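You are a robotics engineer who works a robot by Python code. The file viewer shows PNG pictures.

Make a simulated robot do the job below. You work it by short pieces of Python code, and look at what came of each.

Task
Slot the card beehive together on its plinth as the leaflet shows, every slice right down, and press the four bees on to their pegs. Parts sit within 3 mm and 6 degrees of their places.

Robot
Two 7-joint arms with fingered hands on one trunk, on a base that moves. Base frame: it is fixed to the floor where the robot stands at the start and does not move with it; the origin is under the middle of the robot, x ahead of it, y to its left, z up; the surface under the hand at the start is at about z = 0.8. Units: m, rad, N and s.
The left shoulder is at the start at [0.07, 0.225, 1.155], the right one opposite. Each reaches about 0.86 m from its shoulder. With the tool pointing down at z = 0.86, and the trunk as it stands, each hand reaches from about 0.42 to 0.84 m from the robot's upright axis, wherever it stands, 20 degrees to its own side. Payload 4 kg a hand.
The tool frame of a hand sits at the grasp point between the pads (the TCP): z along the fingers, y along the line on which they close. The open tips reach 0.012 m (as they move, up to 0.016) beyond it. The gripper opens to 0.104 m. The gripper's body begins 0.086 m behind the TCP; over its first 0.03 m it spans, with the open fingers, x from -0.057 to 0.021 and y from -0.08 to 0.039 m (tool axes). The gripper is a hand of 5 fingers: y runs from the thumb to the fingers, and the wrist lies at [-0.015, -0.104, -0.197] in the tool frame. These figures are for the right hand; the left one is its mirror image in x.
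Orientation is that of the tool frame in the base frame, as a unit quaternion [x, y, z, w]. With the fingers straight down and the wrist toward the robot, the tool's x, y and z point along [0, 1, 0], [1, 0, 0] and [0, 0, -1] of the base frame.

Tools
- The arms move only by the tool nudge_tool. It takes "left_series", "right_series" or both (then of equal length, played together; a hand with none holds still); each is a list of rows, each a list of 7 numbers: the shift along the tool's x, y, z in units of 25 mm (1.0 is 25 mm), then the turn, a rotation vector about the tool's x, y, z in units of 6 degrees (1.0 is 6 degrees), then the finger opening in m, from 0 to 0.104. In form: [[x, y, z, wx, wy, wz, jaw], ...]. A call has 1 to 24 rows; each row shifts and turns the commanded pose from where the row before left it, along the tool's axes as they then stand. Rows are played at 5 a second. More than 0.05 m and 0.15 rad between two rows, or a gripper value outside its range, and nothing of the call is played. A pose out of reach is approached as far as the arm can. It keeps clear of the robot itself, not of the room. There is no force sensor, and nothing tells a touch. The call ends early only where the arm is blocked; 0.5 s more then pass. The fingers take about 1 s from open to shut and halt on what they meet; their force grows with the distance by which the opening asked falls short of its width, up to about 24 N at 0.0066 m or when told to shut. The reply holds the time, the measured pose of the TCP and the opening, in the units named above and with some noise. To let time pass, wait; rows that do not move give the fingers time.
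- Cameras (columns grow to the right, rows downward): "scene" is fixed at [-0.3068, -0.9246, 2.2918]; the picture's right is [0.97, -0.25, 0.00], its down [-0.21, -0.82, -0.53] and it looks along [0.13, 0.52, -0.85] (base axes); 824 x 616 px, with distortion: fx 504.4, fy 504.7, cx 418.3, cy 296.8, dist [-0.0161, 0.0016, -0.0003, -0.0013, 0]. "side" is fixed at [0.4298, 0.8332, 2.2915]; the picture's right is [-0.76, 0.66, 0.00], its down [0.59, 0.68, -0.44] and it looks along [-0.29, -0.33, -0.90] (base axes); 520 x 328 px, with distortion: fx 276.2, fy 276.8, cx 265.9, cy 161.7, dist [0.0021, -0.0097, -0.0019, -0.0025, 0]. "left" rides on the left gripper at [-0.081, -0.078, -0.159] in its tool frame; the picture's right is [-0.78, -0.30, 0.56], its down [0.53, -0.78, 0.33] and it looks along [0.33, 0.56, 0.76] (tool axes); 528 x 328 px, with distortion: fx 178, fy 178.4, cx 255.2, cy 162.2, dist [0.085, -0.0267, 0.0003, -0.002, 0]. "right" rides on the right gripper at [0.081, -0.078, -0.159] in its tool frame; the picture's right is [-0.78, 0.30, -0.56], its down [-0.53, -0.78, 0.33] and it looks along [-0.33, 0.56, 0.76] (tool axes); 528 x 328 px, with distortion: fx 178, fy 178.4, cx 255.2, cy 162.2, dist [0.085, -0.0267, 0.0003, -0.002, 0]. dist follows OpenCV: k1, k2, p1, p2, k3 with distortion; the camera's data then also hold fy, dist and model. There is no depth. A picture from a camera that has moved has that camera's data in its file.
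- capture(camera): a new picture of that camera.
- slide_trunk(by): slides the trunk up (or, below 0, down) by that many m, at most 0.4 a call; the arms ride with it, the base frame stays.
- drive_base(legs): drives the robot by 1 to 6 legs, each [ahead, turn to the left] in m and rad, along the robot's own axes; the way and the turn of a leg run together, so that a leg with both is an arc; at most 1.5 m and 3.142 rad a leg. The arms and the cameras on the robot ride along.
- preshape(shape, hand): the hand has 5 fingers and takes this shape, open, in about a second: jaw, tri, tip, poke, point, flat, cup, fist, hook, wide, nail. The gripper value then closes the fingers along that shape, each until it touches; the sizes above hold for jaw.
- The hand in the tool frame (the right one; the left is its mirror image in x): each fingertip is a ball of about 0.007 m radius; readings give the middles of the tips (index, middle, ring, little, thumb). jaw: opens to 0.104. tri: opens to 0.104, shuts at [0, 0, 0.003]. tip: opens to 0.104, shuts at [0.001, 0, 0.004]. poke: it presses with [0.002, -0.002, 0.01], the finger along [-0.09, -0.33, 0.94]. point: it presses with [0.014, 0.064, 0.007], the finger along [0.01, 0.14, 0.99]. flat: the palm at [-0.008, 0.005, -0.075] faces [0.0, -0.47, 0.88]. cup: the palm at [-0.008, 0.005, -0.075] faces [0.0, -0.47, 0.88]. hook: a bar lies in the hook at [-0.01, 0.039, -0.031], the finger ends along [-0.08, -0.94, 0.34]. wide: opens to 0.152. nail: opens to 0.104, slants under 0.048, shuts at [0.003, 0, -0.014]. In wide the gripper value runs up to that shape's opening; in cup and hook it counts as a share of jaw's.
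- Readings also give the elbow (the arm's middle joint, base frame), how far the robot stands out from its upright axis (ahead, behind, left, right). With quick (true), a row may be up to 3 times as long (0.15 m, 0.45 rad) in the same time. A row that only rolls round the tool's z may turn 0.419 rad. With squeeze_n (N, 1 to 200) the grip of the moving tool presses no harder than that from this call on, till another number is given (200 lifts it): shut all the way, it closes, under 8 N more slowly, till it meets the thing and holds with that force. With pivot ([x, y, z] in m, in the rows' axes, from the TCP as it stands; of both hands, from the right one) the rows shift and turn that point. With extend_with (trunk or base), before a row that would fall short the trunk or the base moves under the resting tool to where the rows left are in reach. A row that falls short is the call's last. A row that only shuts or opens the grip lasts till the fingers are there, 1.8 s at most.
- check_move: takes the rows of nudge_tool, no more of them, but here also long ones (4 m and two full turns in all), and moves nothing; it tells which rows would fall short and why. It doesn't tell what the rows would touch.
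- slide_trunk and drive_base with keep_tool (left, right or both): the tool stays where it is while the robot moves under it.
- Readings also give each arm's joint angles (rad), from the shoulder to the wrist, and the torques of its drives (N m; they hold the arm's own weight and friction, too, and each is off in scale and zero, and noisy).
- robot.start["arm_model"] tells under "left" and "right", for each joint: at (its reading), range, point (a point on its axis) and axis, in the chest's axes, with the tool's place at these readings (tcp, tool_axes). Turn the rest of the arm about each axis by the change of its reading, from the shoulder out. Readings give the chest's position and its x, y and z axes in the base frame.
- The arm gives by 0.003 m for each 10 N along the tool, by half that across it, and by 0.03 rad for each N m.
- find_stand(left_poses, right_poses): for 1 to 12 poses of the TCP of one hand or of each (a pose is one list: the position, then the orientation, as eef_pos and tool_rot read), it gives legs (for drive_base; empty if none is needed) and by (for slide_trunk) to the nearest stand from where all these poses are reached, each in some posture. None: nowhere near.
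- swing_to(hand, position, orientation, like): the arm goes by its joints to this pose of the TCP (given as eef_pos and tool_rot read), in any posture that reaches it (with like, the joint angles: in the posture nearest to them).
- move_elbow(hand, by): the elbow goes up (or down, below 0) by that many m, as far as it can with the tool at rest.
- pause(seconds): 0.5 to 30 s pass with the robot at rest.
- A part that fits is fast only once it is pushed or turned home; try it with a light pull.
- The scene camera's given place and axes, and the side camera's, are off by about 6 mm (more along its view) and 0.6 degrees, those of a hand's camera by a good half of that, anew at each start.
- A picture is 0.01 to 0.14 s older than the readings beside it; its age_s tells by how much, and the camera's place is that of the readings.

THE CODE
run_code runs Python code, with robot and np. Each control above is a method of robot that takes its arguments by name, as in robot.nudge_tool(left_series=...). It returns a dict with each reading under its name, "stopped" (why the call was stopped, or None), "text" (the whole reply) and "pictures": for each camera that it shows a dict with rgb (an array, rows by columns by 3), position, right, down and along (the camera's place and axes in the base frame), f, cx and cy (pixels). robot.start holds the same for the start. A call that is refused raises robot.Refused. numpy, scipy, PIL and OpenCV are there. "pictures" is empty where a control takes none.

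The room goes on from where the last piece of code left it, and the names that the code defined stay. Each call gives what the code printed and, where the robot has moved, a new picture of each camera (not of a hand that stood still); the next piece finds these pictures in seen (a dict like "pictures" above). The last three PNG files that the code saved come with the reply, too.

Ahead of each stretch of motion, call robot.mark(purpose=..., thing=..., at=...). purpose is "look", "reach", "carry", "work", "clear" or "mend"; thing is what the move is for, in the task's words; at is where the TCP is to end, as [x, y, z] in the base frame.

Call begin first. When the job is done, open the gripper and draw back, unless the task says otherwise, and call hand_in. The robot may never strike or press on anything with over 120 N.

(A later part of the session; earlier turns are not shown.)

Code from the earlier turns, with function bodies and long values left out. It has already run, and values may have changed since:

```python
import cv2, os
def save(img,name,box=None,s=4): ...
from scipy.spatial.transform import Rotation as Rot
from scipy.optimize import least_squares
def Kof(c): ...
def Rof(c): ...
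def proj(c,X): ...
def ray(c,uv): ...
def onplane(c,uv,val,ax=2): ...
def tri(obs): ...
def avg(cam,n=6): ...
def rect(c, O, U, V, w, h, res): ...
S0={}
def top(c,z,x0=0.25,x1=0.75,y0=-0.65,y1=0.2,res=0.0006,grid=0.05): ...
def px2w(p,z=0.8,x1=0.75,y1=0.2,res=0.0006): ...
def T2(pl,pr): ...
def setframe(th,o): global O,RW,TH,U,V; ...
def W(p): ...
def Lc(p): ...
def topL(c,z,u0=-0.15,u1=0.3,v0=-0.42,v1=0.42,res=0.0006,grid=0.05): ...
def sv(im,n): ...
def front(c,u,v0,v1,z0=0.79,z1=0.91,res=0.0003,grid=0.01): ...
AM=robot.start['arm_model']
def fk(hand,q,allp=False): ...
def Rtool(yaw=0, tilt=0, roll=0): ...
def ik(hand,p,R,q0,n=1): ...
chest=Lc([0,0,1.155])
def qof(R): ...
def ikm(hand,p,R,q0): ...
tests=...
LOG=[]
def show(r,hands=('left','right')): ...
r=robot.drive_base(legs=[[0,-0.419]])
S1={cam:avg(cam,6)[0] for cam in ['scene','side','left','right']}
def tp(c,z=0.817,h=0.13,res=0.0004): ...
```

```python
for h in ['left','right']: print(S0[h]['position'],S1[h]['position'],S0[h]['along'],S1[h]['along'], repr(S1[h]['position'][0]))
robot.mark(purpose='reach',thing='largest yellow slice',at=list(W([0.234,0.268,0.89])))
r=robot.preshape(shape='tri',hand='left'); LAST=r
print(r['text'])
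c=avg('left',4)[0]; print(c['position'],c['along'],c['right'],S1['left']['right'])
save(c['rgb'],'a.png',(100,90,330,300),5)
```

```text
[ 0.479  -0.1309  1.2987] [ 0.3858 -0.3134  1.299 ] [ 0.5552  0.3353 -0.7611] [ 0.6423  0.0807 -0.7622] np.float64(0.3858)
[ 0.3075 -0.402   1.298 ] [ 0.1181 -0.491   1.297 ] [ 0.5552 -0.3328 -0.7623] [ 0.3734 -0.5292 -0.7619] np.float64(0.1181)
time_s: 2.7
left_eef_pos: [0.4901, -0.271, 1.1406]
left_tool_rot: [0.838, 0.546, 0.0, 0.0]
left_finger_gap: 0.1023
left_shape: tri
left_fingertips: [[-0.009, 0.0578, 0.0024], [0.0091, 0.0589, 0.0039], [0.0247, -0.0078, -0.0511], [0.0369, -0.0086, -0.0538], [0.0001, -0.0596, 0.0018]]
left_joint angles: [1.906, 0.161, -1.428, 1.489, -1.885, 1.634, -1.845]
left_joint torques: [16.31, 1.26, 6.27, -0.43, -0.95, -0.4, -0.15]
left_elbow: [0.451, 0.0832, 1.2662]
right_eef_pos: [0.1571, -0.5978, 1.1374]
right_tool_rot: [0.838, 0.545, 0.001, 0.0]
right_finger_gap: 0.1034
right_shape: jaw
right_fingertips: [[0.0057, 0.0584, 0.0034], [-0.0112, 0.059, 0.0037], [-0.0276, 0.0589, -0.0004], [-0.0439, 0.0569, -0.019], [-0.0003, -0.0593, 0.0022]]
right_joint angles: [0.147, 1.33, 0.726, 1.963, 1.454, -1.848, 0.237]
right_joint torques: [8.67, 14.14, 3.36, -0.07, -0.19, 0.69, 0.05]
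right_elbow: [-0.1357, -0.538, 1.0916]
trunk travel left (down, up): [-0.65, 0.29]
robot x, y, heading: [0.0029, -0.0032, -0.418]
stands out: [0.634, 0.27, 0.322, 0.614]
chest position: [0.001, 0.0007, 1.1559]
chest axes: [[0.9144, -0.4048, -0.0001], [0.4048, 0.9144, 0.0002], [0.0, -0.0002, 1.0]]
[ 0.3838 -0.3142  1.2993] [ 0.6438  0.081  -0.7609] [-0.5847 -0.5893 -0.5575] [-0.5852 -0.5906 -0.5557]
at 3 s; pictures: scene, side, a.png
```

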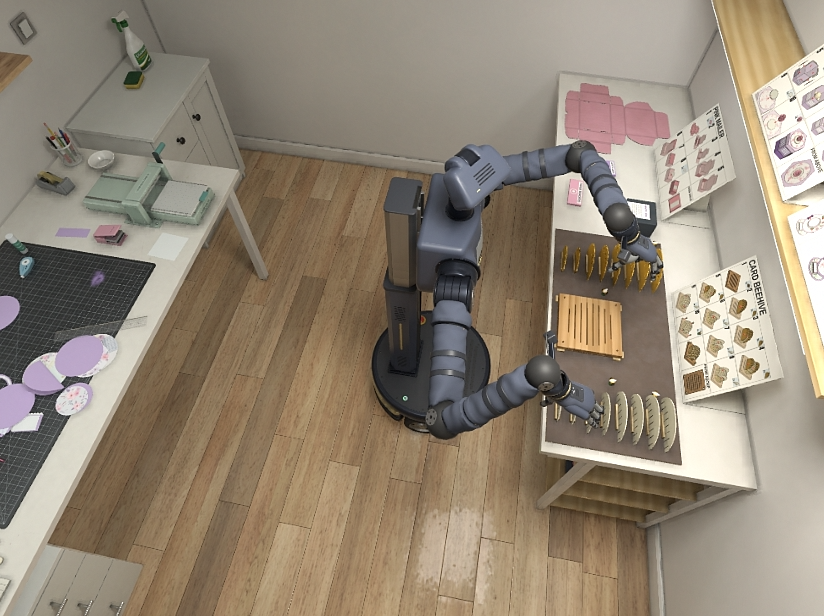

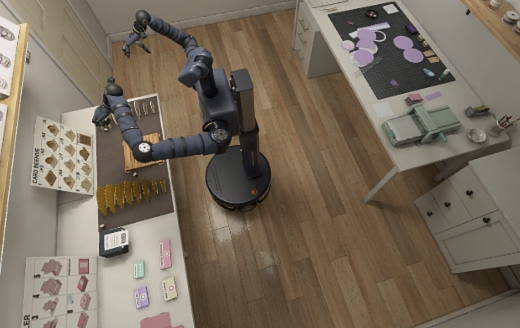

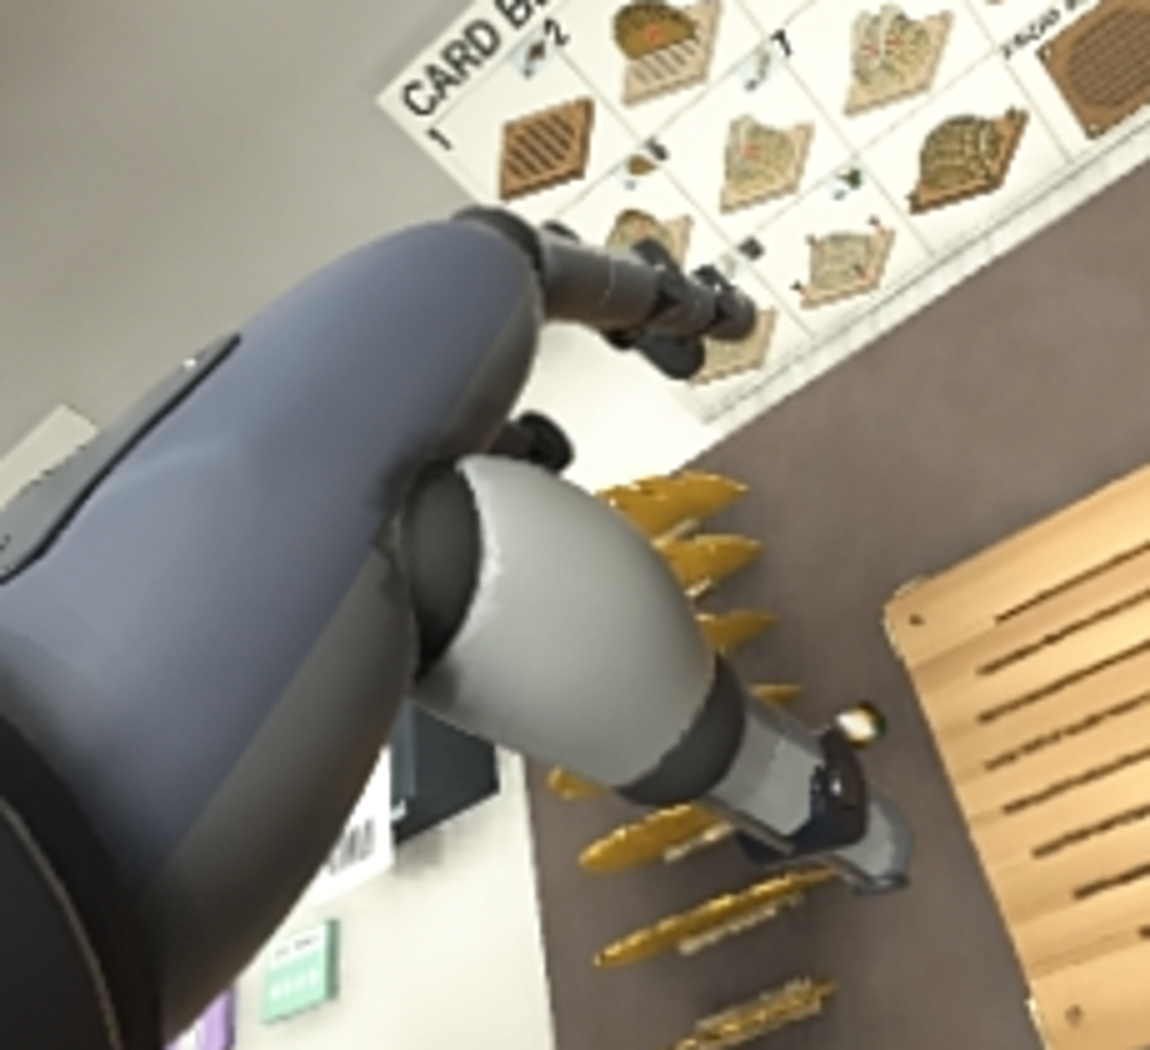

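```python
src=r'''
from scipy.ndimage import map_coordinates, gaussian_filter1d
def orth(R):
    a,_,b=np.linalg.svd(R); return a@b
MP={'left':np.array([-0.0812,-0.0783,-0.1587]),'right':np.array([0.0812,-0.0783,-0.1587])}
MR={'right':orth(np.array([[-0.7768,0.2958,-0.5559],[-0.5337,-0.7778,0.3322],[-0.3340,0.5549,0.7619]]))}
MR['left']=np.diag([-1,1,1])@MR['right']@np.diag([-1,1,1])
def rv(v): return Rot.from_rotvec(v).as_matrix()
def toolread(r,h):
    return Lc(r[h+'_eef_pos']), RW.T@Rot.from_quat(r[h+'_tool_rot']).as_matrix()
class View:
    def __init__(s,c,h,r=None,name=''):
        s.c=c;s.h=h;s.name=name;s.rgb=c['rgb'];s.f=c['rgb'].astype(np.float32);s.r=r
        s.d=np.zeros(6); s.obs=[]
        Rc=Rof(c)@RW; pc=Lc(c['position'])
        if h in MP:
            Rt=Rc.T@MR[h]; pt=pc-Rt@MP[h]
            if r is not None:
                p2,R2=toolread(r,h); Rt=orth(Rt+R2); pt=0.5*(pc-Rt@MP[h])+0.5*p2
            s.pt,s.Rt=pt,Rt
        else: s.pt,s.Rt=pc,Rc.T
    def tool(s,d=None):
        d=s.d if d is None else d
        return s.pt+d[:3], rv(d[3:])@s.Rt
    def cam(s,d=None,m=None):
        p,R=s.tool(d)
        if s.h in MP:
            m=MOUNT[s.h] if m is None else m
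            p=p+R@(MP[s.h]+m[:3]); R=R@rv(m[3:])@MR[s.h].T
        return p,R
    def P(s,X,d=None,m=None,pR=None):
        p,R=s.cam(d,m) if pR is None else pR; c=s.c
        X=np.asarray(X,float); Y=(X-p)@R
        z=np.maximum(Y[...,2],1e-3); x=Y[...,0]/z; y=Y[...,1]/z
        k1,k2,p1,p2,k3=c['dist']; r2=x*x+y*y; r2c=np.minimum(r2,3.6); g=1+k1*r2c+k2*r2c*r2c
        r2=r2c
        return np.stack([c['f']*(x*g+2*p1*x*y*(r2<3.6)+p2*(r2+2*x*x)*(r2<3.6))+c['cx'],c['fy']*(y*g+p1*(r2+2*y*y)*(r2<3.6)+2*p2*x*y*(r2<3.6))+c['cy']],-1)
    def ray(s,uv):
        uv=np.asarray(uv,float).reshape(-1,1,2); c=s.c; p,R=s.cam()
        n=cv2.undistortPointsIter(uv,Kof(c),np.array(c['dist'],float),None,None,(3,50,1e-9)).reshape(-1,2)
        d=np.c_[n,np.ones(len(n))]@R.T
        return p,d/np.linalg.norm(d,axis=1,keepdims=True)
    def plane(s,uv,val,ax=2):
        p,d=s.ray(uv); return p+d*((val-p[ax])/d[:,ax])[:,None]
    def rect(s,O,A,B,w,h,res):
        a,b=np.meshgrid(np.arange(int(round(w/res)))*res,np.arange(int(round(h/res)))*res)
        uv=s.P(np.asarray(O)+a[...,None]*np.asarray(A)+b[...,None]*np.asarray(B)).astype(np.float32)
        return cv2.remap(s.rgb,uv[...,0],uv[...,1],cv2.INTER_CUBIC)
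    def _ticks(s,im,a1,a0,b1,b0,res,grid):
        im=im.copy()
        for x in np.arange(np.ceil(b0/grid)*grid,b1,grid):
            r=int(round((b1-x)/res)); cv2.line(im,(0,r),(10,r),(255,0,0),1); cv2.putText(im,'%.0f'%(x*1000),(12,r+4),0,0.38,(255,0,0),1)
        for y in np.arange(np.ceil(a0/grid)*grid,a1,grid):
            r=int(round((a1-y)/res)); cv2.line(im,(r,0),(r,10),(255,0,0),1); cv2.putText(im,'%.0f'%(y*1000),(r-12,22),0,0.38,(255,0,0),1)
        return im
    def top(s,z,u0=-.13,u1=.13,v0=-.13,v1=.13,res=0.0004,grid=0.02):
        return s._ticks(s.rect([u1,v1,z],[0,-1,0],[-1,0,0],v1-v0,u1-u0,res),v1,v0,u1,u0,res,grid)
    def front(s,u,v0,v1,z0=.79,z1=.92,res=0.0003,grid=0.01):
        return s._ticks(s.rect([u,v1,z1],[0,-1,0],[0,0,-1],v1-v0,z1-z0,res),v1,v0,z1,z0,res,grid)
    def sidev(s,v,u0,u1,z0=.79,z1=.92,res=0.0003,grid=0.01):
        return s._ticks(s.rect([u1,v,z1],[-1,0,0],[0,0,-1],u1-u0,z1-z0,res),u1,u0,z1,z0,res,grid)
    def draw(s,lines=(),box=None,sc=5,pts=(),gain=1.0):
        if box is None:
            a=np.vstack([s.P(l[0]) for l in lines]); H,Wd=s.rgb.shape[:2]
            box=(max(0,int(a[:,0].min()-12)),max(0,int(a[:,1].min()-12)),min(Wd,int(a[:,0].max()+12)),min(H,int(a[:,1].max()+12)))
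        if sc is None: sc=max(1,int(min(1400/(box[2]-box[0]),1200/(box[3]-box[1]))))
        im=cv2.resize(s.rgb[box[1]:box[3],box[0]:box[2]],None,fx=sc,fy=sc,interpolation=cv2.INTER_CUBIC)
        if gain!=1: im=(255*(im/255.)**(1/gain)).astype(np.uint8)
        f=lambda uv:np.round(((uv-box[:2]+0.5)*sc-0.5)*16).clip(-1e6,1e6).astype(np.int32)
        for X,col in lines: cv2.polylines(im,[f(s.P(X))],False,col,1,cv2.LINE_AA,4)
        for uv,col in pts:
            for q in f(np.asarray(uv).reshape(-1,2)): cv2.circle(im,tuple(int(t) for t in q),24,col,-1,cv2.LINE_AA,4)
        return im
def seg(a,b,n=20): return np.linspace(np.asarray(a,float),np.asarray(b,float),n)
GRAY=np.array([.3,.59,.11])
def measure(v,X,T,kind,rng=2.5,w=GRAY,thr=8,half=1.5,Nref=None,sig=0.5):
    """kind: dark/bright ridge; up/down step along the normal (signed by Nref); step any"""
    uv=v.P(X); t=v.P(X+1e-4*T)-uv; t/=np.linalg.norm(t,axis=1,keepdims=True)+1e-12
    n=np.c_[-t[:,1],t[:,0]]
    if Nref is not None:
        sg=np.sign(np.sum((v.P(X+1e-4*Nref)-uv)*n,1)); n=n*sg[:,None]
    ds=0.1; s=np.arange(-rng-3,rng+3+1e-6,ds); al=np.linspace(-half,half,max(1,int(2*half+1)))
    Q=uv[:,None,None,:]+s[None,:,None,None]*n[:,None,None,:]+al[None,None,:,None]*t[:,None,None,:]
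    g=v.f@np.asarray(w,np.float32); H,Wd=g.shape
    pr=map_coordinates(g,[Q[...,1],Q[...,0]],order=3,mode='nearest').mean(2)
    if kind in('dark','bright'):
        a=gaussian_filter1d(pr,sig/ds,axis=1); k=20
        sc=0.5*(np.roll(a,k,1)+np.roll(a,-k,1))-a
        if kind=='bright': sc=-sc
    else:
        sc=gaussian_filter1d(pr,sig/ds,axis=1,order=1)/ds
        if kind=='down': sc=-sc
        if kind=='step': sc=abs(sc)
    m=abs(s)<=rng+1e-6; sc=sc[:,m]; ss=s[m]; i=sc.argmax(1); val=sc.max(1)
    ok=(i>0)&(i<len(ss)-1)&(val>thr)&(uv[:,0]>3)&(uv[:,0]<Wd-4)&(uv[:,1]>3)&(uv[:,1]<H-4)
    j=np.clip(i,1,len(ss)-2); ar=np.arange(len(i)); a,b,c=sc[ar,j-1],sc[ar,j],sc[ar,j+1]
    off=ss[j]+ds*np.clip(0.5*(a-c)/(a-2*b+c-1e-12),-1,1)
    return ok,uv+off[:,None]*n,n,val
'''
exec(src)
MOUNT={'left':np.zeros(6),'right':np.zeros(6)}
G=dict(cu=-0.001,cv=0.002,yaw=0,zt=0.817,p=0.0205,L0=0.0855,L1=0.080,L2=0.0695,L3=0.0485,a=0.1075,z0=0.799,mf=0.276,mn=-0.128,mr=-0.424,myaw=0)
def PL(g,X):
    X=np.asarray(X,float); c,s=np.cos(g['yaw']),np.sin(g['yaw'])
    return np.stack([g['cu']+c*X[...,0]-s*X[...,1],g['cv']+s*X[...,0]+c*X[...,1],g['zt']+X[...,2]],-1)
def lvl(j): return int(abs(j-3.5))
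def featX(g,key,t):
    k=key[0]; o=np.ones_like(t)
    if k=='g': return PL(g,np.c_[(key[1]-3.5)*g['p']*o,t,0*o])
    if k=='e': return PL(g,np.c_[(key[1]-3.5)*g['p']*o,key[2]*g['L%d'%lvl(key[1])]*o,0*o])
    if k=='pu': return PL(g,np.c_[key[1]*g['a']*o,t,0*o])
    if k=='pv': return PL(g,np.c_[t,key[1]*g['a']*o,0*o])
    if k in('mf','mn'): return np.c_[g[k]-g['myaw']*t,t,g['z0']*o]
    if k=='mr': return np.c_[t,g[k]+g['myaw']*t,g['z0']*o]
def occl(v,uv):
    m=getattr(v,'mask',None)
    if m is None: return np.zeros(len(uv),bool)
    q=np.round(uv).astype(int); return m[q[:,1].clip(0,m.shape[0]-1),q[:,0].clip(0,m.shape[1]-1)]>0
def woodok(v,X):
    uv=v.P(X); c=np.stack([map_coordinates(v.f[...,k],[uv[:,1],uv[:,0]],order=1) for k in range(3)],1)
    return (c[:,0]>130)&(c[:,0]>c[:,2]*1.18)&(c[:,2]>0.38*c[:,0])&(c[:,1]<0.97*c[:,0])
def observe(v,rng=2.5,grooves=range(8),mat=True):
    v.obs=[]; pc=v.cam()[0]
    def add(key,t,T,kind,Nref=None,sg=0.3,extra=None,**kw):
        X=featX(G,key,t); ok,m,n,val=measure(v,X,np.array(T,float),kind,rng,Nref=None if Nref is None else np.array(Nref,float),**kw)
        ok&=~occl(v,m)
        if extra is not None: ok&=extra(X)
        if ok.any(): v.obs.append((key,t[ok],m[ok],n[ok],sg))
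    for j in grooves:
        L=G['L%d'%lvl(j)]
        add(('g',j),np.linspace(-L+.008,L-.008,int(L/0.006)),[0,1,0],'dark',thr=20,extra=lambda X:woodok(v,X+[.006,0,0])&woodok(v,X-[.006,0,0]))
        for s in(-1,1): add(('e',j,s),np.zeros(1),[1,0,0],'up',[0,s,0],sg=0.35,half=0,thr=12,extra=lambda X:woodok(v,X+[0,s*.006,0])&woodok(v,X+[.006,0,0])&woodok(v,X-[.006,0,0]))
    for s in(-1,1):
        t=np.linspace(-.065,.065,10)
        if s*(pc[0]-G['cu'])<G['a']-.005: add(('pu',s),t,[0,1,0],'down',[s,0,0],sg=0.6,thr=15,extra=lambda X:woodok(v,X-[s*.006,0,0]))
        if s*(pc[1]-G['cv'])<G['a']-.005: add(('pv',s),t,[1,0,0],'down',[0,s,0],sg=0.6,thr=15,extra=lambda X:woodok(v,X-[0,s*.006,0]))
    if mat:
        add(('mf',),np.linspace(-.2,.15,16),[0,1,0],'up',[1,0,0],sg=0.6,thr=30)
        add(('mn',),np.linspace(-.4,.36,24),[0,1,0],'up',[-1,0,0],sg=0.6,thr=30)
        add(('mr',),np.linspace(-.11,.1,10),[1,0,0],'up',[0,-1,0],sg=0.6,thr=30)
def vres(v,g,d,m):
    if not v.obs: return np.zeros(0)
    X=np.vstack([featX(g,o[0],o[1]) for o in v.obs]); M=np.vstack([o[2] for o in v.obs]); N=np.vstack([o[3] for o in v.obs]); S=np.concatenate([np.full(len(o[1]),o[4]) for o in v.obs])
    return np.sum((v.P(X,d,m)-M)*N,1)/S
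def rob(r): return np.sign(r)*np.sqrt(2*2.25*(np.sqrt(1+r*r/2.25)-1))
SD=np.r_[[0.0005]*3,[0.0012]*3]; SM=np.r_[[0.0025]*3,[0.005]*3]
def BA(views,verbose=True):
    keys=list(G); g0=np.array([G[k] for k in keys]); n=len(keys)
    x0=np.r_[g0,MOUNT['left'],MOUNT['right'],np.concatenate([v.d for v in views])]
    def f(x):
        g=dict(zip(keys,x[:n])); m={'left':x[n:n+6],'right':x[n+6:n+12]}; R=[(x[:n]-g0)/0.02,m['left']/SM,m['right']/SM]
        for i,v in enumerate(views):
            d=x[n+12+6*i:n+18+6*i]; R+=[rob(vres(v,g,d,m.get(v.h))),d/(SD if v.h in MP else np.r_[[.008]*3,[.012]*3])]
        return np.concatenate(R)
    s=least_squares(f,x0,x_scale=0.001,max_nfev=15); x=s.x
    G.update(zip(keys,x[:n])); MOUNT['left']=x[n:n+6].copy();MOUNT['right']=x[n+6:n+12].copy()
    for i,v in enumerate(views): v.d=x[n+12+6*i:n+18+6*i].copy()
    if verbose:
        sd=np.sqrt(np.diag(np.linalg.inv(s.jac.T@s.jac)))
        print({k:'%.2f+-%.2f'%(G[k]*1e3,sd[i]*1e3) for i,k in enumerate(keys)})
        print('mount',MOUNT['left']*1e3,sd[n:n+6]*1e3,'\n',MOUNT['right']*1e3,sd[n+6:n+12]*1e3)
        for v in views:
            r=vres(v,G,v.d,None); print(v.name,v.h,len(r),'rms %.2f'%np.sqrt(np.mean(r**2)) if len(r) else '',np.round(v.d*1e3,2))
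VS=[View(S0['left'],'left',robot.start,'s0'),View(S0['right'],'right',robot.start,'s0'),View(S1['left'],'left',LAST,'s1'),View(S1['right'],'right',LAST,'s1')]
for it in range(3):
    for v in VS: observe(v,2.5 if it==0 else 1.5)
    BA(VS,it==2)
def plinthlines(col=(0,255,255)):
    return [(featX(G,('g',j),np.linspace(-1,1,12)*G['L%d'%lvl(j)]),col) for j in range(8)]
sv(VS[2].draw(plinthlines(),(200,60,528,328),4,[(o[2],(255,0,0)) for o in VS[2].obs]),'a.png')
```

```text
{'cu': '-3.60+-2.24', 'cv': '-1.26+-1.59', 'yaw': '-5.11+-2.88', 'zt': '829.75+-2.91', 'p': '19.94+-0.10', 'L0': '83.61+-0.46', 'L1': '78.81+-0.44', 'L2': '68.06+-0.38', 'L3': '47.71+-0.30', 'a': '104.34+-0.54', 'z0': '806.27+-3.10', 'mf': '271.38+-3.75', 'mn': '-128.30+-1.82', 'mr': '-420.41+-2.56', 'myaw': '-4.59+-2.93'}
mount [-1.9713 -0.1463  1.3414  3.9295 -2.1959  0.8323] [1.5892 1.8963 1.8187 2.975  2.0236 2.902 ] 
 [ 0.96    0.6263 -1.3295 -3.7692  3.0627 -2.5055] [1.8477 1.6707 1.8207 2.4609 2.3719 2.8863]
s0 left 133 rms 0.31 [ 0.16 -0.01 -0.06  0.03 -0.25  0.46]
s0 right 167 rms 0.26 [-0.08  0.08 -0.03  0.33  0.09  0.04]
s1 left 176 rms 0.27 [-0.15 -0.    0.01  0.05  0.43 -0.47]
s1 right 96 rms 0.27 [ 0.06 -0.06  0.08 -0.17 -0.11  0.07]
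at 3 s; pictures: a.png
```

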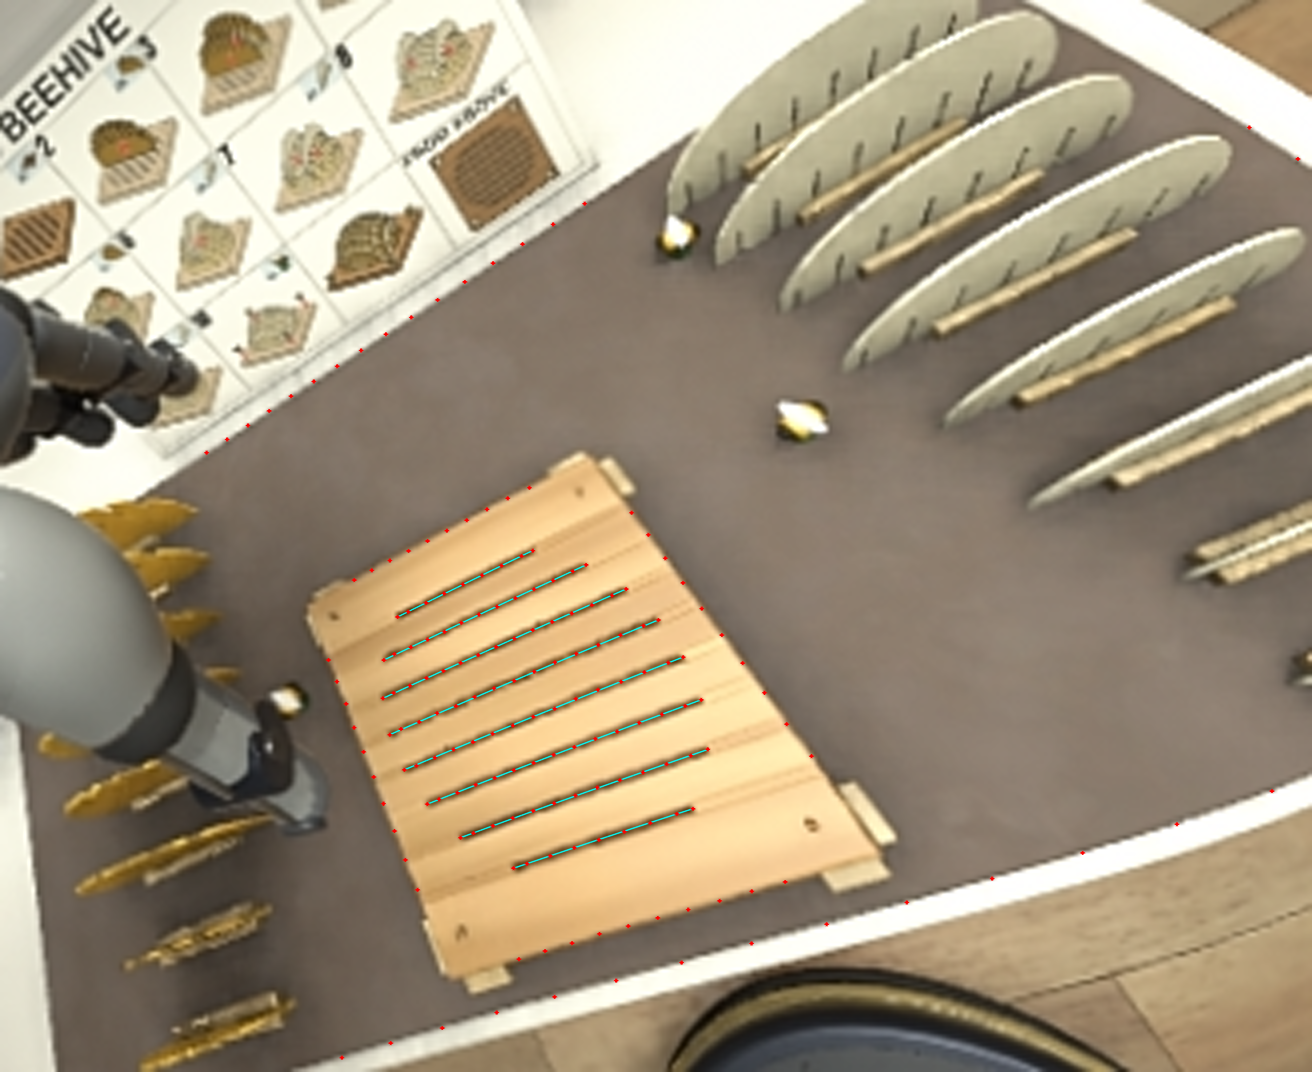

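```python
src2=r'''
from scipy.spatial.transform import Slerp
from scipy.interpolate import PchipInterpolator
def rows_from(h,poses,start=None):
    p,R,_=CMD[h] if start is None else start; rows=[]
    for p2,R2,j in poses:
        rows.append([float(x) for x in np.r_[R.T@(p2-p)/0.025,Rot.from_matrix(R.T@R2).as_rotvec()/np.radians(6),j]])
        p,R=p2,R2
    return rows
def path(h,wps,step=0.035,astep=0.12,n=None,rnd=0.03,start=None,ease=True):
    """wps: (p,R,jaw); corners rounded; eased"""
    K=[CMD[h] if start is None else start]+[(np.array(p,float),R,j) for p,R,j in wps]
    Ps=np.array([k[0] for k in K]); Rs=Rot.from_matrix([k[1] for k in K]); Js=np.array([k[2] for k in K])
    c=np.maximum(np.maximum(np.linalg.norm(np.diff(Ps,axis=0),axis=1)/step,(Rs[:-1].inv()*Rs[1:]).magnitude()/astep),1e-4)
    s=np.r_[0,np.cumsum(c)]
    if n is None: n=max(1,int(np.ceil(s[-1]*(1.25 if ease and s[-1]>2 else 1.0)-1e-6)))
    x=np.arange(1,n+1)/n
    if ease and n>2:
        xx=np.linspace(0,1,201); vel=np.clip(np.minimum(xx/0.15+.35,(1-xx)/0.25+.25),0,1); cum=np.r_[0,np.cumsum((vel[1:]+vel[:-1])/2)]; x=np.interp(x,xx,cum/cum[-1])
    t=np.clip(x*s[-1],0,s[-1]); sl=Slerp(s,Rs); out=[]
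    for ti in t:
        w=min(rnd/step,ti,s[-1]-ti); tt=ti+np.linspace(-w,w,9)
        p=np.array([np.interp(tt,s,Ps[:,k]).mean() for k in range(3)])
        out.append((p,sl([ti]).as_matrix()[0],float(np.interp(ti,s,Js))))
    out[-1]=K[-1]
    return out
def check(**pp):
    r=robot.check_move(**{h+'_series':rows_from(h,p) for h,p in pp.items()}); print(r['text']); return r
def play(squeeze=None,quiet=False,**pp):
    global LAST
    n=max(len(p) for p in pp.values()); pp={h:list(p)+[p[-1]]*(n-len(p)) for h,p in pp.items()}
    kw={h+'_series':rows_from(h,p) for h,p in pp.items()}
    if squeeze is not None: kw['squeeze_n']=squeeze
    r=robot.nudge_tool(**kw); LAST=r
    for h,p in pp.items(): CMD[h]=p[-1]
    LOG.append(({h:CMD[h] for h in CMD},{k:v for k,v in r.items() if k!='pictures'}))
    if r['stopped'] or 'short' in r['text']: print('!!!',r['stopped'],r['text'][:600])
    if not quiet:
        show(r,list(pp))
        for h in pp:
            p,R=toolread(r,h); print('   err mm',np.round((p-CMD[h][0])*1e3,1),'deg',np.round(Rot.from_matrix(R@CMD[h][1].T).as_rotvec(degrees=True),2))
    return r
def look(h,name='',n=5):
    v=View(avg(h,n)[0],h,LAST,name); v.cmd=dict(CMD); return v
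def mark(purpose,thing,p): robot.mark(purpose=purpose,thing=thing,at=[round(float(x),4) for x in W(p)])
def locate(v,grooves=range(8),mat=True,verbose=True):
    for rng in (3.0,1.5):
        observe(v,rng,grooves,mat)
        s=least_squares(lambda d:np.r_[rob(vres(v,G,d,None)),d/SD],v.d,x_scale=.001); v.d=s.x
    r=vres(v,G,v.d,None)
    if verbose: print('locate',v.name,v.h,len(r),'rms %.2f'%np.sqrt(np.mean(r**2)) if len(r) else '',np.round(v.d*1e3,2))
'''
exec(src2)
CMD={}
for h,v in [('left',VS[2]),('right',VS[3])]:
    CMD[h]=(v.tool()[0],Rtool(0.07),0.104); print(CMD[h][0])
def fr(v,u,v0,v1): return v.front(u,v0,v1,0.79,0.93,0.0003)
sv(np.vstack([np.hstack([fr(VS[0],u,0.16,0.37) for u in [0.228,0.182]]),np.hstack([fr(VS[k],0.228,0.16,0.37) for k in [1,2]])]),'a.png')
sv(np.vstack([VS[k].top(0.814,-.13,.28,0.12,.42,0.0006) for k in [0]]),'b.png')
pl=path('left',[([0.15,0.18,1.08],Rtool(0),0.06),([0.226,0.262,0.975],Rtool(0),0.03)])
pr=path('right',[([0.0,-0.27,1.06],Rtool(40),0.104),([0.08,-0.19,0.90],Rtool(75),0.104)])
print(len(pl),len(pr))
pl=path('left',[([0.15,0.18,1.08],Rtool(0),0.06),([0.226,0.262,0.975],Rtool(0),0.03)],n=len(pr))
check(left=pl,right=pr);
```

```text
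[ 0.0241 -0.0099  1.1404]
[-0.1472 -0.4436  1.1379]
14 16
right hand would fall short: row 16 (row 16: joint 1, 5 at its end (1 is at the shoulder); short by 0.013 m and 0.035 rad; another posture of the arm reaches the last pose; with extend_with the robot looks for a place from which the rows are in reach)
left fingertips at the last pose, as now bent (base frame): [[0.834, -0.137, 0.973], [0.842, -0.121, 0.972], [0.788, -0.079, 1.027], [0.792, -0.067, 1.031], [0.731, -0.081, 0.974]]
right fingertips at the last pose, as now bent (base frame): [[0.499, -0.409, 0.898], [0.513, -0.419, 0.897], [0.526, -0.43, 0.901], [0.536, -0.441, 0.92], [0.43, -0.504, 0.899]]
at 3 s; pictures: scene, side, a.png, b.png
```

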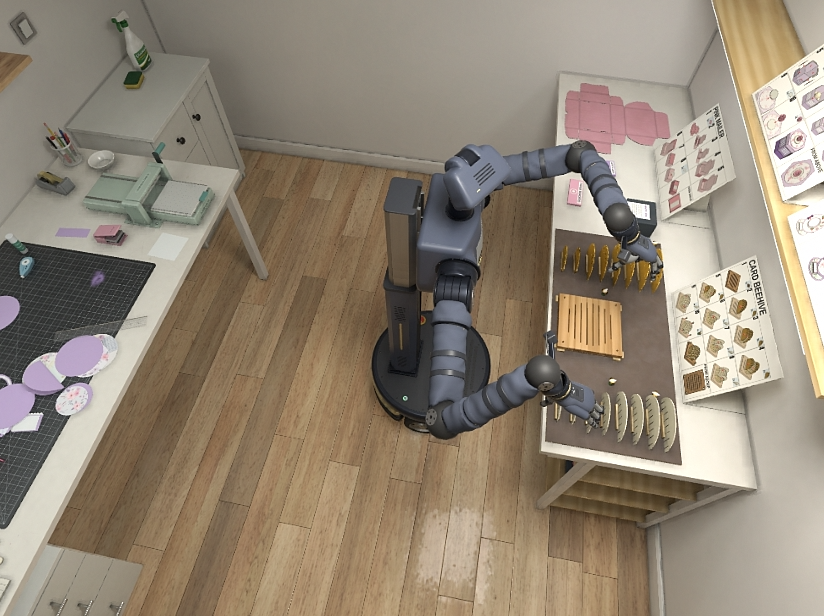

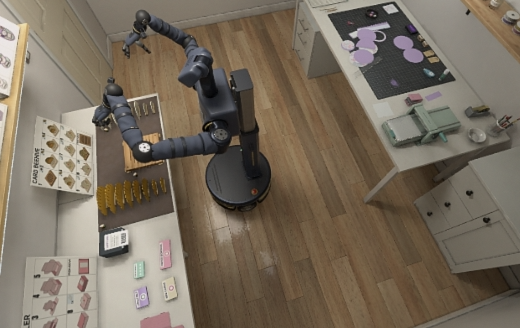

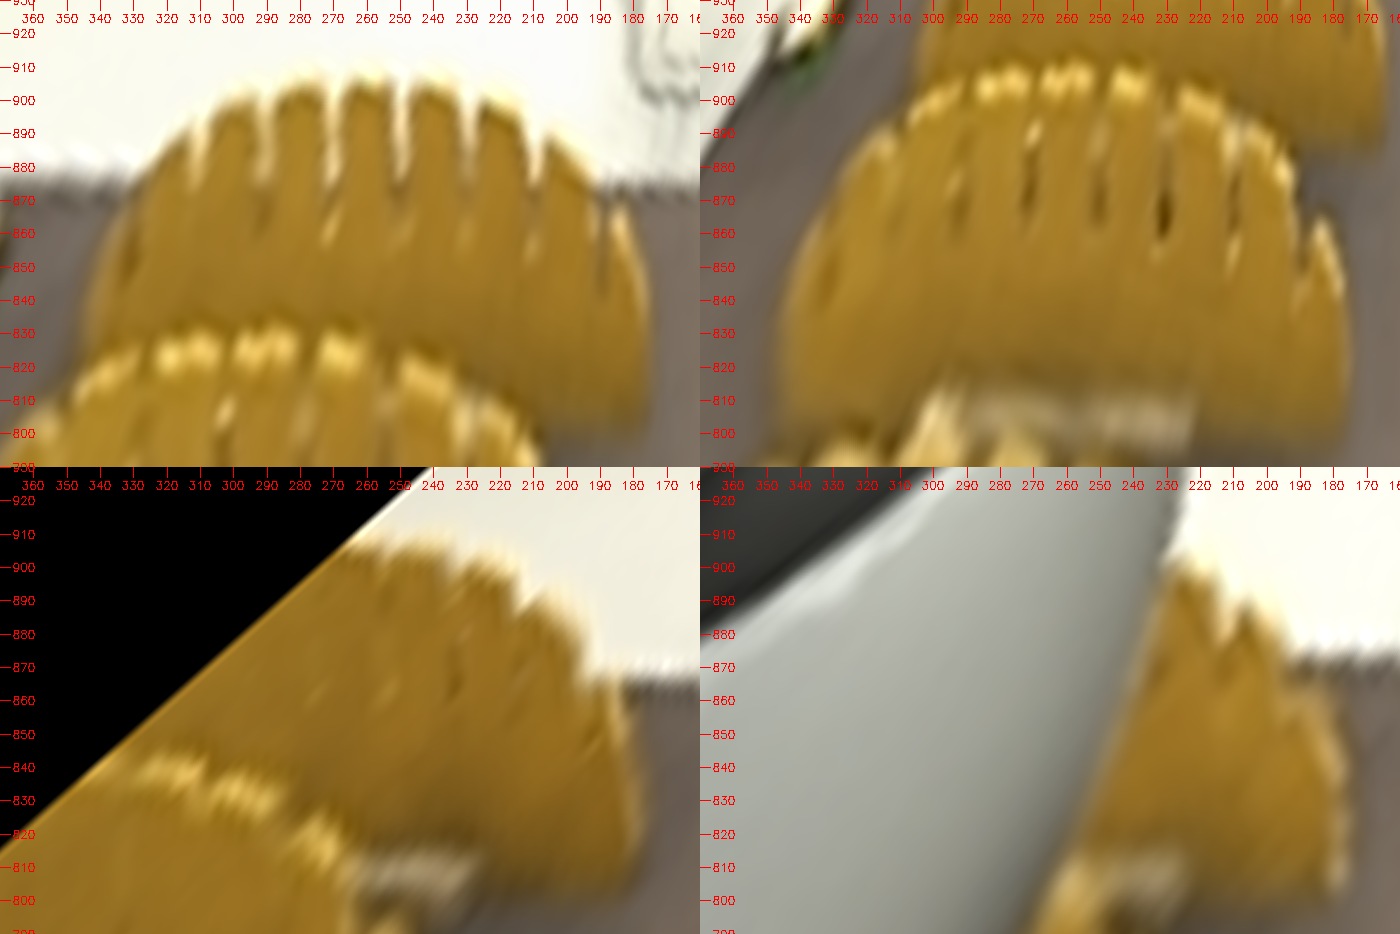

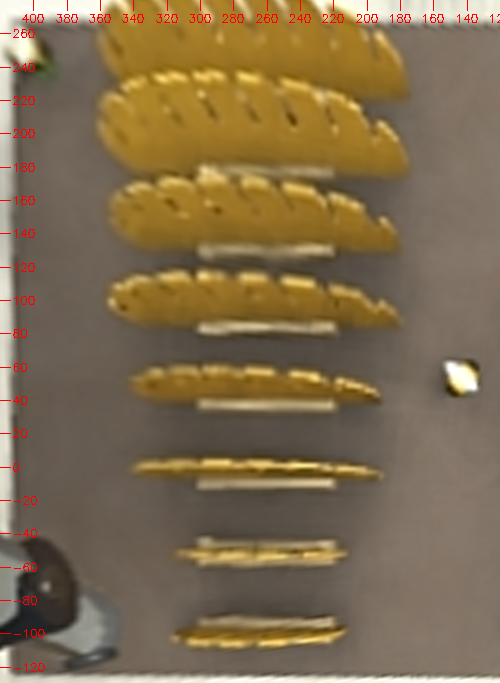

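```python
def ck(h,wps,label=''):
    ps=[(np.array(p,float),R,0.03) for p,R in wps]
    r=robot.check_move(**{h+'_series':rows_from(h,ps)}); print(label,'|',r['text'].split('\n')[0][:330]); return r
r=ck('right',[([0.08,-0.19,0.90],Rtool(75))],'direct75'); print(r.keys())
for y in [30,45,60]: ck('right',[([0.08,-0.19,0.90],Rtool(y))],'direct%d'%y)
ck('right',[([0.08,-0.19,0.95],Rtool(0)),([0.08,-0.19,0.90],Rtool(75))],'late turn')
ck('right',[([0.228,-0.315,0.95],Rtool(0)),([0.228,-0.315,0.88],Rtool(0)),([0.228,-0.315,0.98],Rtool(0)),([0,0.01,1.0],Rtool(90)),([0,0.01,0.9],Rtool(90))],'beige carry +90')
ck('right',[([0.228,-0.315,0.95],Rtool(0)),([0.228,-0.315,0.88],Rtool(0)),([0.228,-0.315,0.98],Rtool(0)),([0,0.01,1.0],Rtool(-90)),([0,0.01,0.9],Rtool(-90))],'beige carry -90')
ck('right',[([-0.1,-0.315,0.95],Rtool(0)),([-0.1,-0.315,0.85],Rtool(0)),([-0.1,-0.315,0.95],Rtool(0)),([0,-0.07,0.97],Rtool(90)),([0,-0.07,0.88],Rtool(90))],'beige carry near +90')
ck('left',[([0.228,0.262,0.975],Rtool(0)),([0.228,0.262,0.9],Rtool(0)),([0.228,0.262,0.96],Rtool(0)),([0.01,0,0.96],Rtool(0)),([0.01,0,0.9],Rtool(0)),([-0.1,0.262,0.95],Rtool(0)),([-0.1,0.262,0.85],Rtool(0)),([-0.07,0,0.95],Rtool(0)),([-0.07,0,0.86],Rtool(0))],'left all');
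```

```text
direct75 | every row is in reach
dict_keys(['stopped', 'text', 'every row is in reach', 'right fingertips at the last pose, as now bent (base frame)', 'pictures'])
direct30 | every row is in reach
direct45 | every row is in reach
direct60 | every row is in reach
late turn | every row is in reach
beige carry +90 | right hand would fall short: row 1, 2, 3, 4, 5 (row 1: joint 1, 2 at its end (1 is at the shoulder); short by 0.029 m and 0.0 rad; another posture of the arm reaches the last pose; with extend_with the robot looks for a place from which the rows are in reach)
beige carry -90 | right hand would fall short: row 1, 2, 3, 4, 5 (row 1: joint 1, 2 at its end (1 is at the shoulder); short by 0.029 m and 0.0 rad; the last pose is in reach with the trunk moved by 0.05 m; with extend_with the robot looks for a place from which the rows are in reach)
beige carry near +90 | every row is in reach
left all | every row is in reach
at 3 s; pictures: scene, side
```

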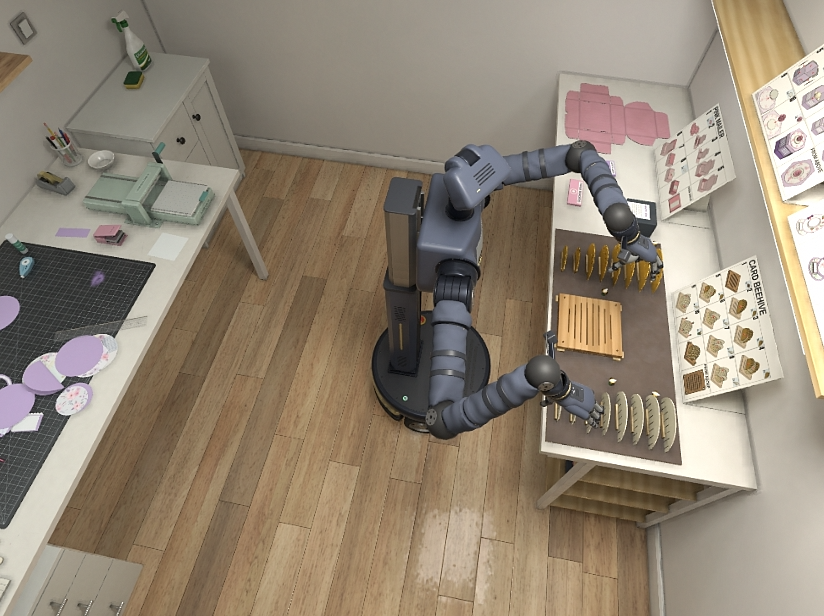

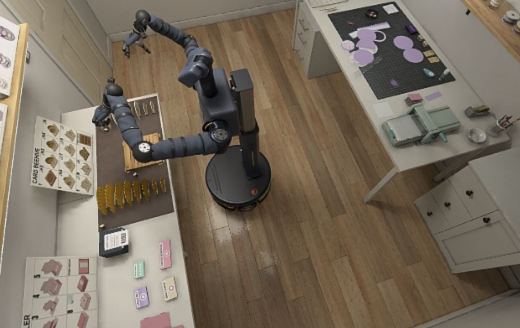

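```python
def chestL(r=None):
    r=r or LAST; return Lc(r['chest position']), RW.T@np.array(r['chest axes']).T
cp,cR=chestL(); print(cp,cR)
def fkL(h,q):
    p,R,pts=fk(h,q,True); return cp+cR@p,cR@R,[cp+cR@a for a in pts]
def ikL(h,p,R,q0): return ikm(h,cR.T@(np.array(p)-cp),cR.T@R,np.array(q0,float))
for h in ['left','right']: print(fkL(h,LAST[h+'_joint angles'])[0],toolread(LAST,h)[0])
tgt=np.array([0.08,-0.18,0.96]);Rt=Rtool(75)
e,q,m=ikL('right',tgt,Rt,[1.1,0.5,-1.0,1.5,1.4,-1.3,-0.6]); print(e,q,m)
q0=np.array(LAST['right_joint angles'])
for t in np.linspace(0,1,9):
    p,R,pts=fkL('right',q0+(q-q0)*t); print(round(t,2),p,R[:,2],'elbow',pts[3],'wrist',pts[5])
v=VS[3]
for pz,yaw in [(0.90,75),(0.88,75),(0.88,60)]:
    pt=np.array([0.08,-0.18,pz]);R=Rtool(yaw); pR=(pt+R@MP['right'],R@MR['right'].T)
    print(pR[0],v.P(np.array([[0,0,.83],[0,0,.92],[-.07,0,.83],[.07,-.05,.83],[.07,0,.83],[0,-.085,.83],[0,.085,.83],[0,0,1.0]]),pR=pR).round())
```

```text
[-0.5331  0.0393  1.1559] [[ 1.     -0.0021  0.0001]
 [ 0.0021  1.     -0.0002]
 [-0.0001  0.0002  1.    ]]
[ 0.025  -0.0087  1.1417] [ 0.0243 -0.01    1.1406]
[-0.1473 -0.4424  1.1392] [-0.147  -0.444   1.1374]
0.00011179321870316294 [ 1.236   0.7232 -0.9698  1.2677  1.7014 -1.4156 -0.8582] [1.7311 1.1246 1.5958 1.2328 1.161  0.5915 2.1437]
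0.0 [-0.1473 -0.4424  1.1392] [-0.0012  0.0015 -1.    ] elbow [-0.4377 -0.509   1.093 ] wrist [-0.2515 -0.458   1.3365]
0.12 [-0.1194 -0.4314  1.1041] [-0.0368  0.074  -0.9966] elbow [-0.4193 -0.5019  1.0711] wrist [-0.213  -0.4772  1.3021]
0.25 [-0.0882 -0.4098  1.0714] [-0.0649  0.1294 -0.9895] elbow [-0.3955 -0.4924  1.0534] wrist [-0.1697 -0.4828  1.2665]
0.38 [-0.0554 -0.3788  1.0425] [-0.086   0.1644 -0.9826] elbow [-0.3675 -0.4804  1.0412] wrist [-0.1234 -0.4739  1.2332]
0.5 [-0.0231 -0.3403  1.018 ] [-0.0987  0.1772 -0.9792] elbow [-0.3366 -0.4662  1.0354] wrist [-0.0766 -0.4513  1.2047]
0.62 [ 0.0069 -0.2972  0.9981] [-0.1004  0.1668 -0.9809] elbow [-0.3043 -0.4498  1.0365] wrist [-0.0321 -0.4173  1.1827]
0.75 [ 0.0338 -0.2533  0.9821] [-0.0873  0.1332 -0.9872] elbow [-0.2722 -0.4316  1.0448] wrist [ 0.0075 -0.3754  1.1677]
0.88 [ 0.0577 -0.2129  0.9694] [-0.055   0.077  -0.9955] elbow [-0.2418 -0.4118  1.06  ] wrist [ 0.0408 -0.3297  1.1594]
1.0 [ 0.08 -0.18  0.96] [ 0. -0. -1.] elbow [-0.2147 -0.3909  1.0818] wrist [ 0.0674 -0.2848  1.1572]
[-0.0187 -0.2346  1.0587] [[197.  82.]
 [220.  30.]
 [146.  54.]
 [232. 126.]
 [236. 103.]
 [183. 125.]
 [207.  48.]
 [258. -57.]]
[-0.0187 -0.2346  1.0387] [[201.  73.]
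 [227.  13.]
 [147.  41.]
 [238. 120.]
 [242.  96.]
 [187. 118.]
 [211.  38.]
 [273. -89.]]
[-0.0295 -0.2072  1.0387] [[ 163.   67.]
 [ 179.   -6.]
 [  88.   41.]
 [ 218.  114.]
 [ 215.   86.]
 [ 163.  125.]
 [ 163.   19.]
 [ 213. -137.]]
at 3 s; pictures: none, as the robot has not moved
```

```python
Rv=Rtool(85,-15); tgt=np.array([0.085,-0.19,0.96])
e,q,m=ikL('right',tgt,Rv,[1.1,0.6,-1.0,1.3,1.6,-1.3,-0.8]); print(e,q)
print(min(fkL('right',q0+(q-q0)*t)[0][2] for t in np.linspace(0,1,20)))
mark('look','grooves of the plinth, edge-on',[0.09,-0.17,0.89])
r=robot.swing_to(hand='right',position=[float(x) for x in W(tgt)],orientation=[float(x) for x in qof(RW@Rv)],like=[float(x) for x in q]); LAST=r
show(r); CMD['right']=(tgt,Rv,0.104)
vr=look('right','r1'); locate(vr); VS.append(vr)
```

```text
2.0923591710524355e-05 [ 1.2052  0.7195 -0.9384  1.0601  1.9984 -1.4539 -1.2371]
0.9599841330610019
t 5.8 stopped None
left [ 0.0244 -0.01    1.1408] yaw 0.17 tilt -0.00 roll 0.00 gap 0.1023 q [ 1.91  0.16 -1.43  1.48 -1.88  1.64 -1.85] tq [15.93, 1.72, 6.4, -0.18, -0.97, -0.53, -0.07]
right [ 0.0855 -0.1895  0.9597] yaw 84.98 tilt -15.10 roll 0.35 gap 0.1037 q [ 1.18  0.7  -0.88  1.06  1.96 -1.48 -1.22] tq [24.32, 3.67, 4.29, 3.46, 1.23, 0.33, 0.01]
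locate r1 right 155 rms 0.27 [ 1.46  0.74  0.12  0.43 -0.42 -2.49]
at 6 s; pictures: scene, right, side
```

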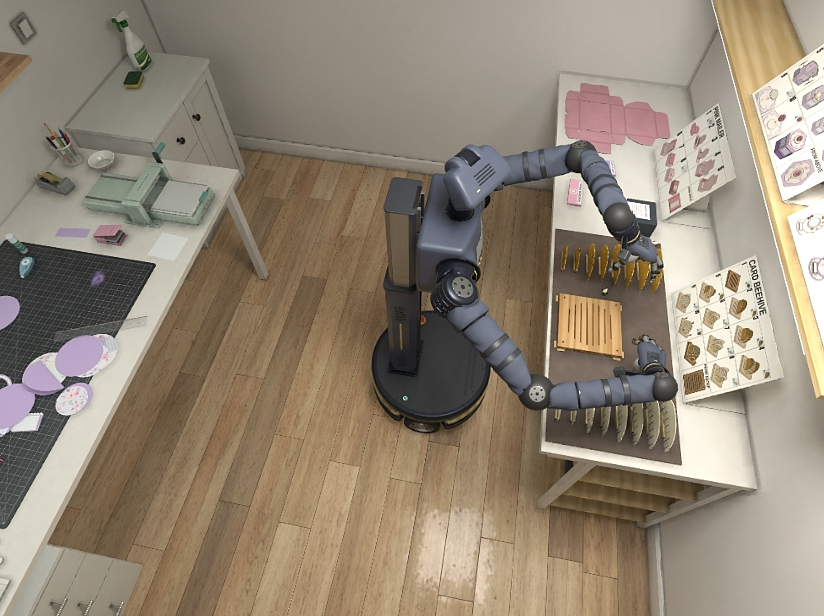

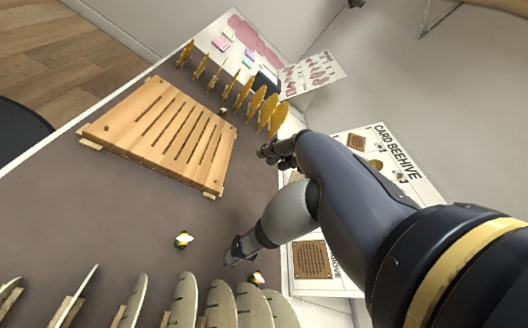

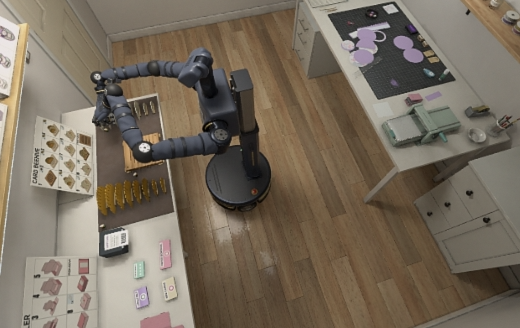

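```python
pl=path('left',[([0.15,0.18,1.08],Rtool(0),0.06),([0.226,0.262,0.975],Rtool(0),0.032)])
pr=path('right',[([0.095,-0.155,0.885],Rtool(85,-12),0.03)],n=len(pl))
r=check(left=pl,right=pr)
if 'every row' in r['text']:
    mark('reach','largest yellow slice',[0.226,0.262,0.975])
    r=play(left=pl,right=pr); print(r['left_fingertips'],r['right_fingertips'])
    vl=look('left','h1'); vr=look('right','r2'); locate(vl); locate(vr); VS+=[vl,vr]
    for it in range(2):
        for v in VS: observe(v,1.5)
        BA(VS,it==1)
    save(vl.rgb,'a.png',None,3); save(vr.rgb,'b.png',(60,0,400,328),4)
```

```text
every row is in reach
left fingertips at the last pose, as now bent (base frame): [[0.834, -0.137, 0.973], [0.842, -0.121, 0.972], [0.788, -0.079, 1.031], [0.792, -0.069, 1.038], [0.73, -0.081, 0.974]]
right fingertips at the last pose, as now bent (base frame): [[0.518, -0.379, 0.894], [0.533, -0.386, 0.893], [0.548, -0.395, 0.897], [0.558, -0.407, 0.915], [0.468, -0.482, 0.871]]
t 9.1 stopped None
left [0.2253 0.2611 0.9747] yaw 0.08 tilt 0.16 roll -0.03 gap 0.031 q [ 1.57  0.49 -1.5   0.97 -1.93  1.06 -2.59] tq [19.66, 0.66, 5.47, 1.84, -0.58, -0.94, -0.02]
right [ 0.0941 -0.1566  0.8845] yaw 85.00 tilt -11.97 roll 0.01 gap 0.0283 q [ 1.1   0.6  -0.91  1.01  1.86 -1.38 -1.27] tq [26.18, 2.37, 3.47, 3.3, 1.26, 0.28, 0.05]
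   err mm [-0.7 -0.9 -0.3] deg [-0.03  0.16  0.08]
   err mm [-0.9 -1.6 -0.5] deg [-0.03  0.02  0.01]
[[-0.0096, 0.0214, 0.0041], [0.0083, 0.0212, 0.0031], [0.0252, -0.007, -0.0563], [0.037, -0.0077, -0.0621], [0.0006, -0.022, 0.0026]] [[0.0057, 0.0186, 0.0048], [-0.0108, 0.0205, 0.0036], [-0.0272, 0.0226, 0.0012], [-0.0422, 0.0254, -0.0117], [0.0005, -0.0185, 0.0016]]
locate h1 left 10 rms 0.43 [-1.   -0.   -0.38  0.45  1.07 -1.17]
locate r2 right 153 rms 0.41 [ 1.37  1.76  0.32  1.21  0.46 -2.5 ]
{'cu': '-2.61+-0.64', 'cv': '-3.33+-0.76', 'yaw': '-8.09+-2.22', 'zt': '828.87+-1.83', 'p': '19.98+-0.05', 'L0': '83.80+-0.27', 'L1': '78.94+-0.26', 'L2': '68.22+-0.23', 'L3': '47.74+-0.19', 'a': '104.59+-0.26', 'z0': '805.88+-1.88', 'mf': '272.94+-1.08', 'mn': '-127.52+-0.63', 'mr': '-423.22+-0.91', 'myaw': '-7.94+-2.25'}
mount [-3.7424 -0.2188  1.2648  3.025  -2.7598  3.9156] [1.0952 1.1474 1.7651 2.1465 1.9163 2.2378] 
 [-0.9021 -0.1295 -1.3588 -3.8904  3.0467  1.8391] [0.7874 0.8143 1.7126 1.2789 1.3037 2.2348]
s0 left 133 rms 0.32 [ 0.21 -0.01 -0.05  0.05 -0.31  0.58]
s0 right 167 rms 0.27 [-0.13  0.01  0.07  0.21 -0.13  0.86]
s1 left 175 rms 0.27 [ 0.01 -0.05  0.08  0.    0.23 -0.54]
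s1 right 96 rms 0.29 [ 0.03 -0.03  0.06 -0.34 -0.31  0.71]
r1 right 156 rms 0.31 [ 0.12 -0.38 -0.06 -0.68  0.14 -0.77]
h1 left 10 rms 0.16 [-0.2   0.   -0.08  0.08  0.22 -0.2 ]
r2 right 154 rms 0.36 [-0.04  0.47 -0.01  0.44  0.69 -0.76]
at 9 s; pictures: scene, right, left, side, a.png, b.png
```

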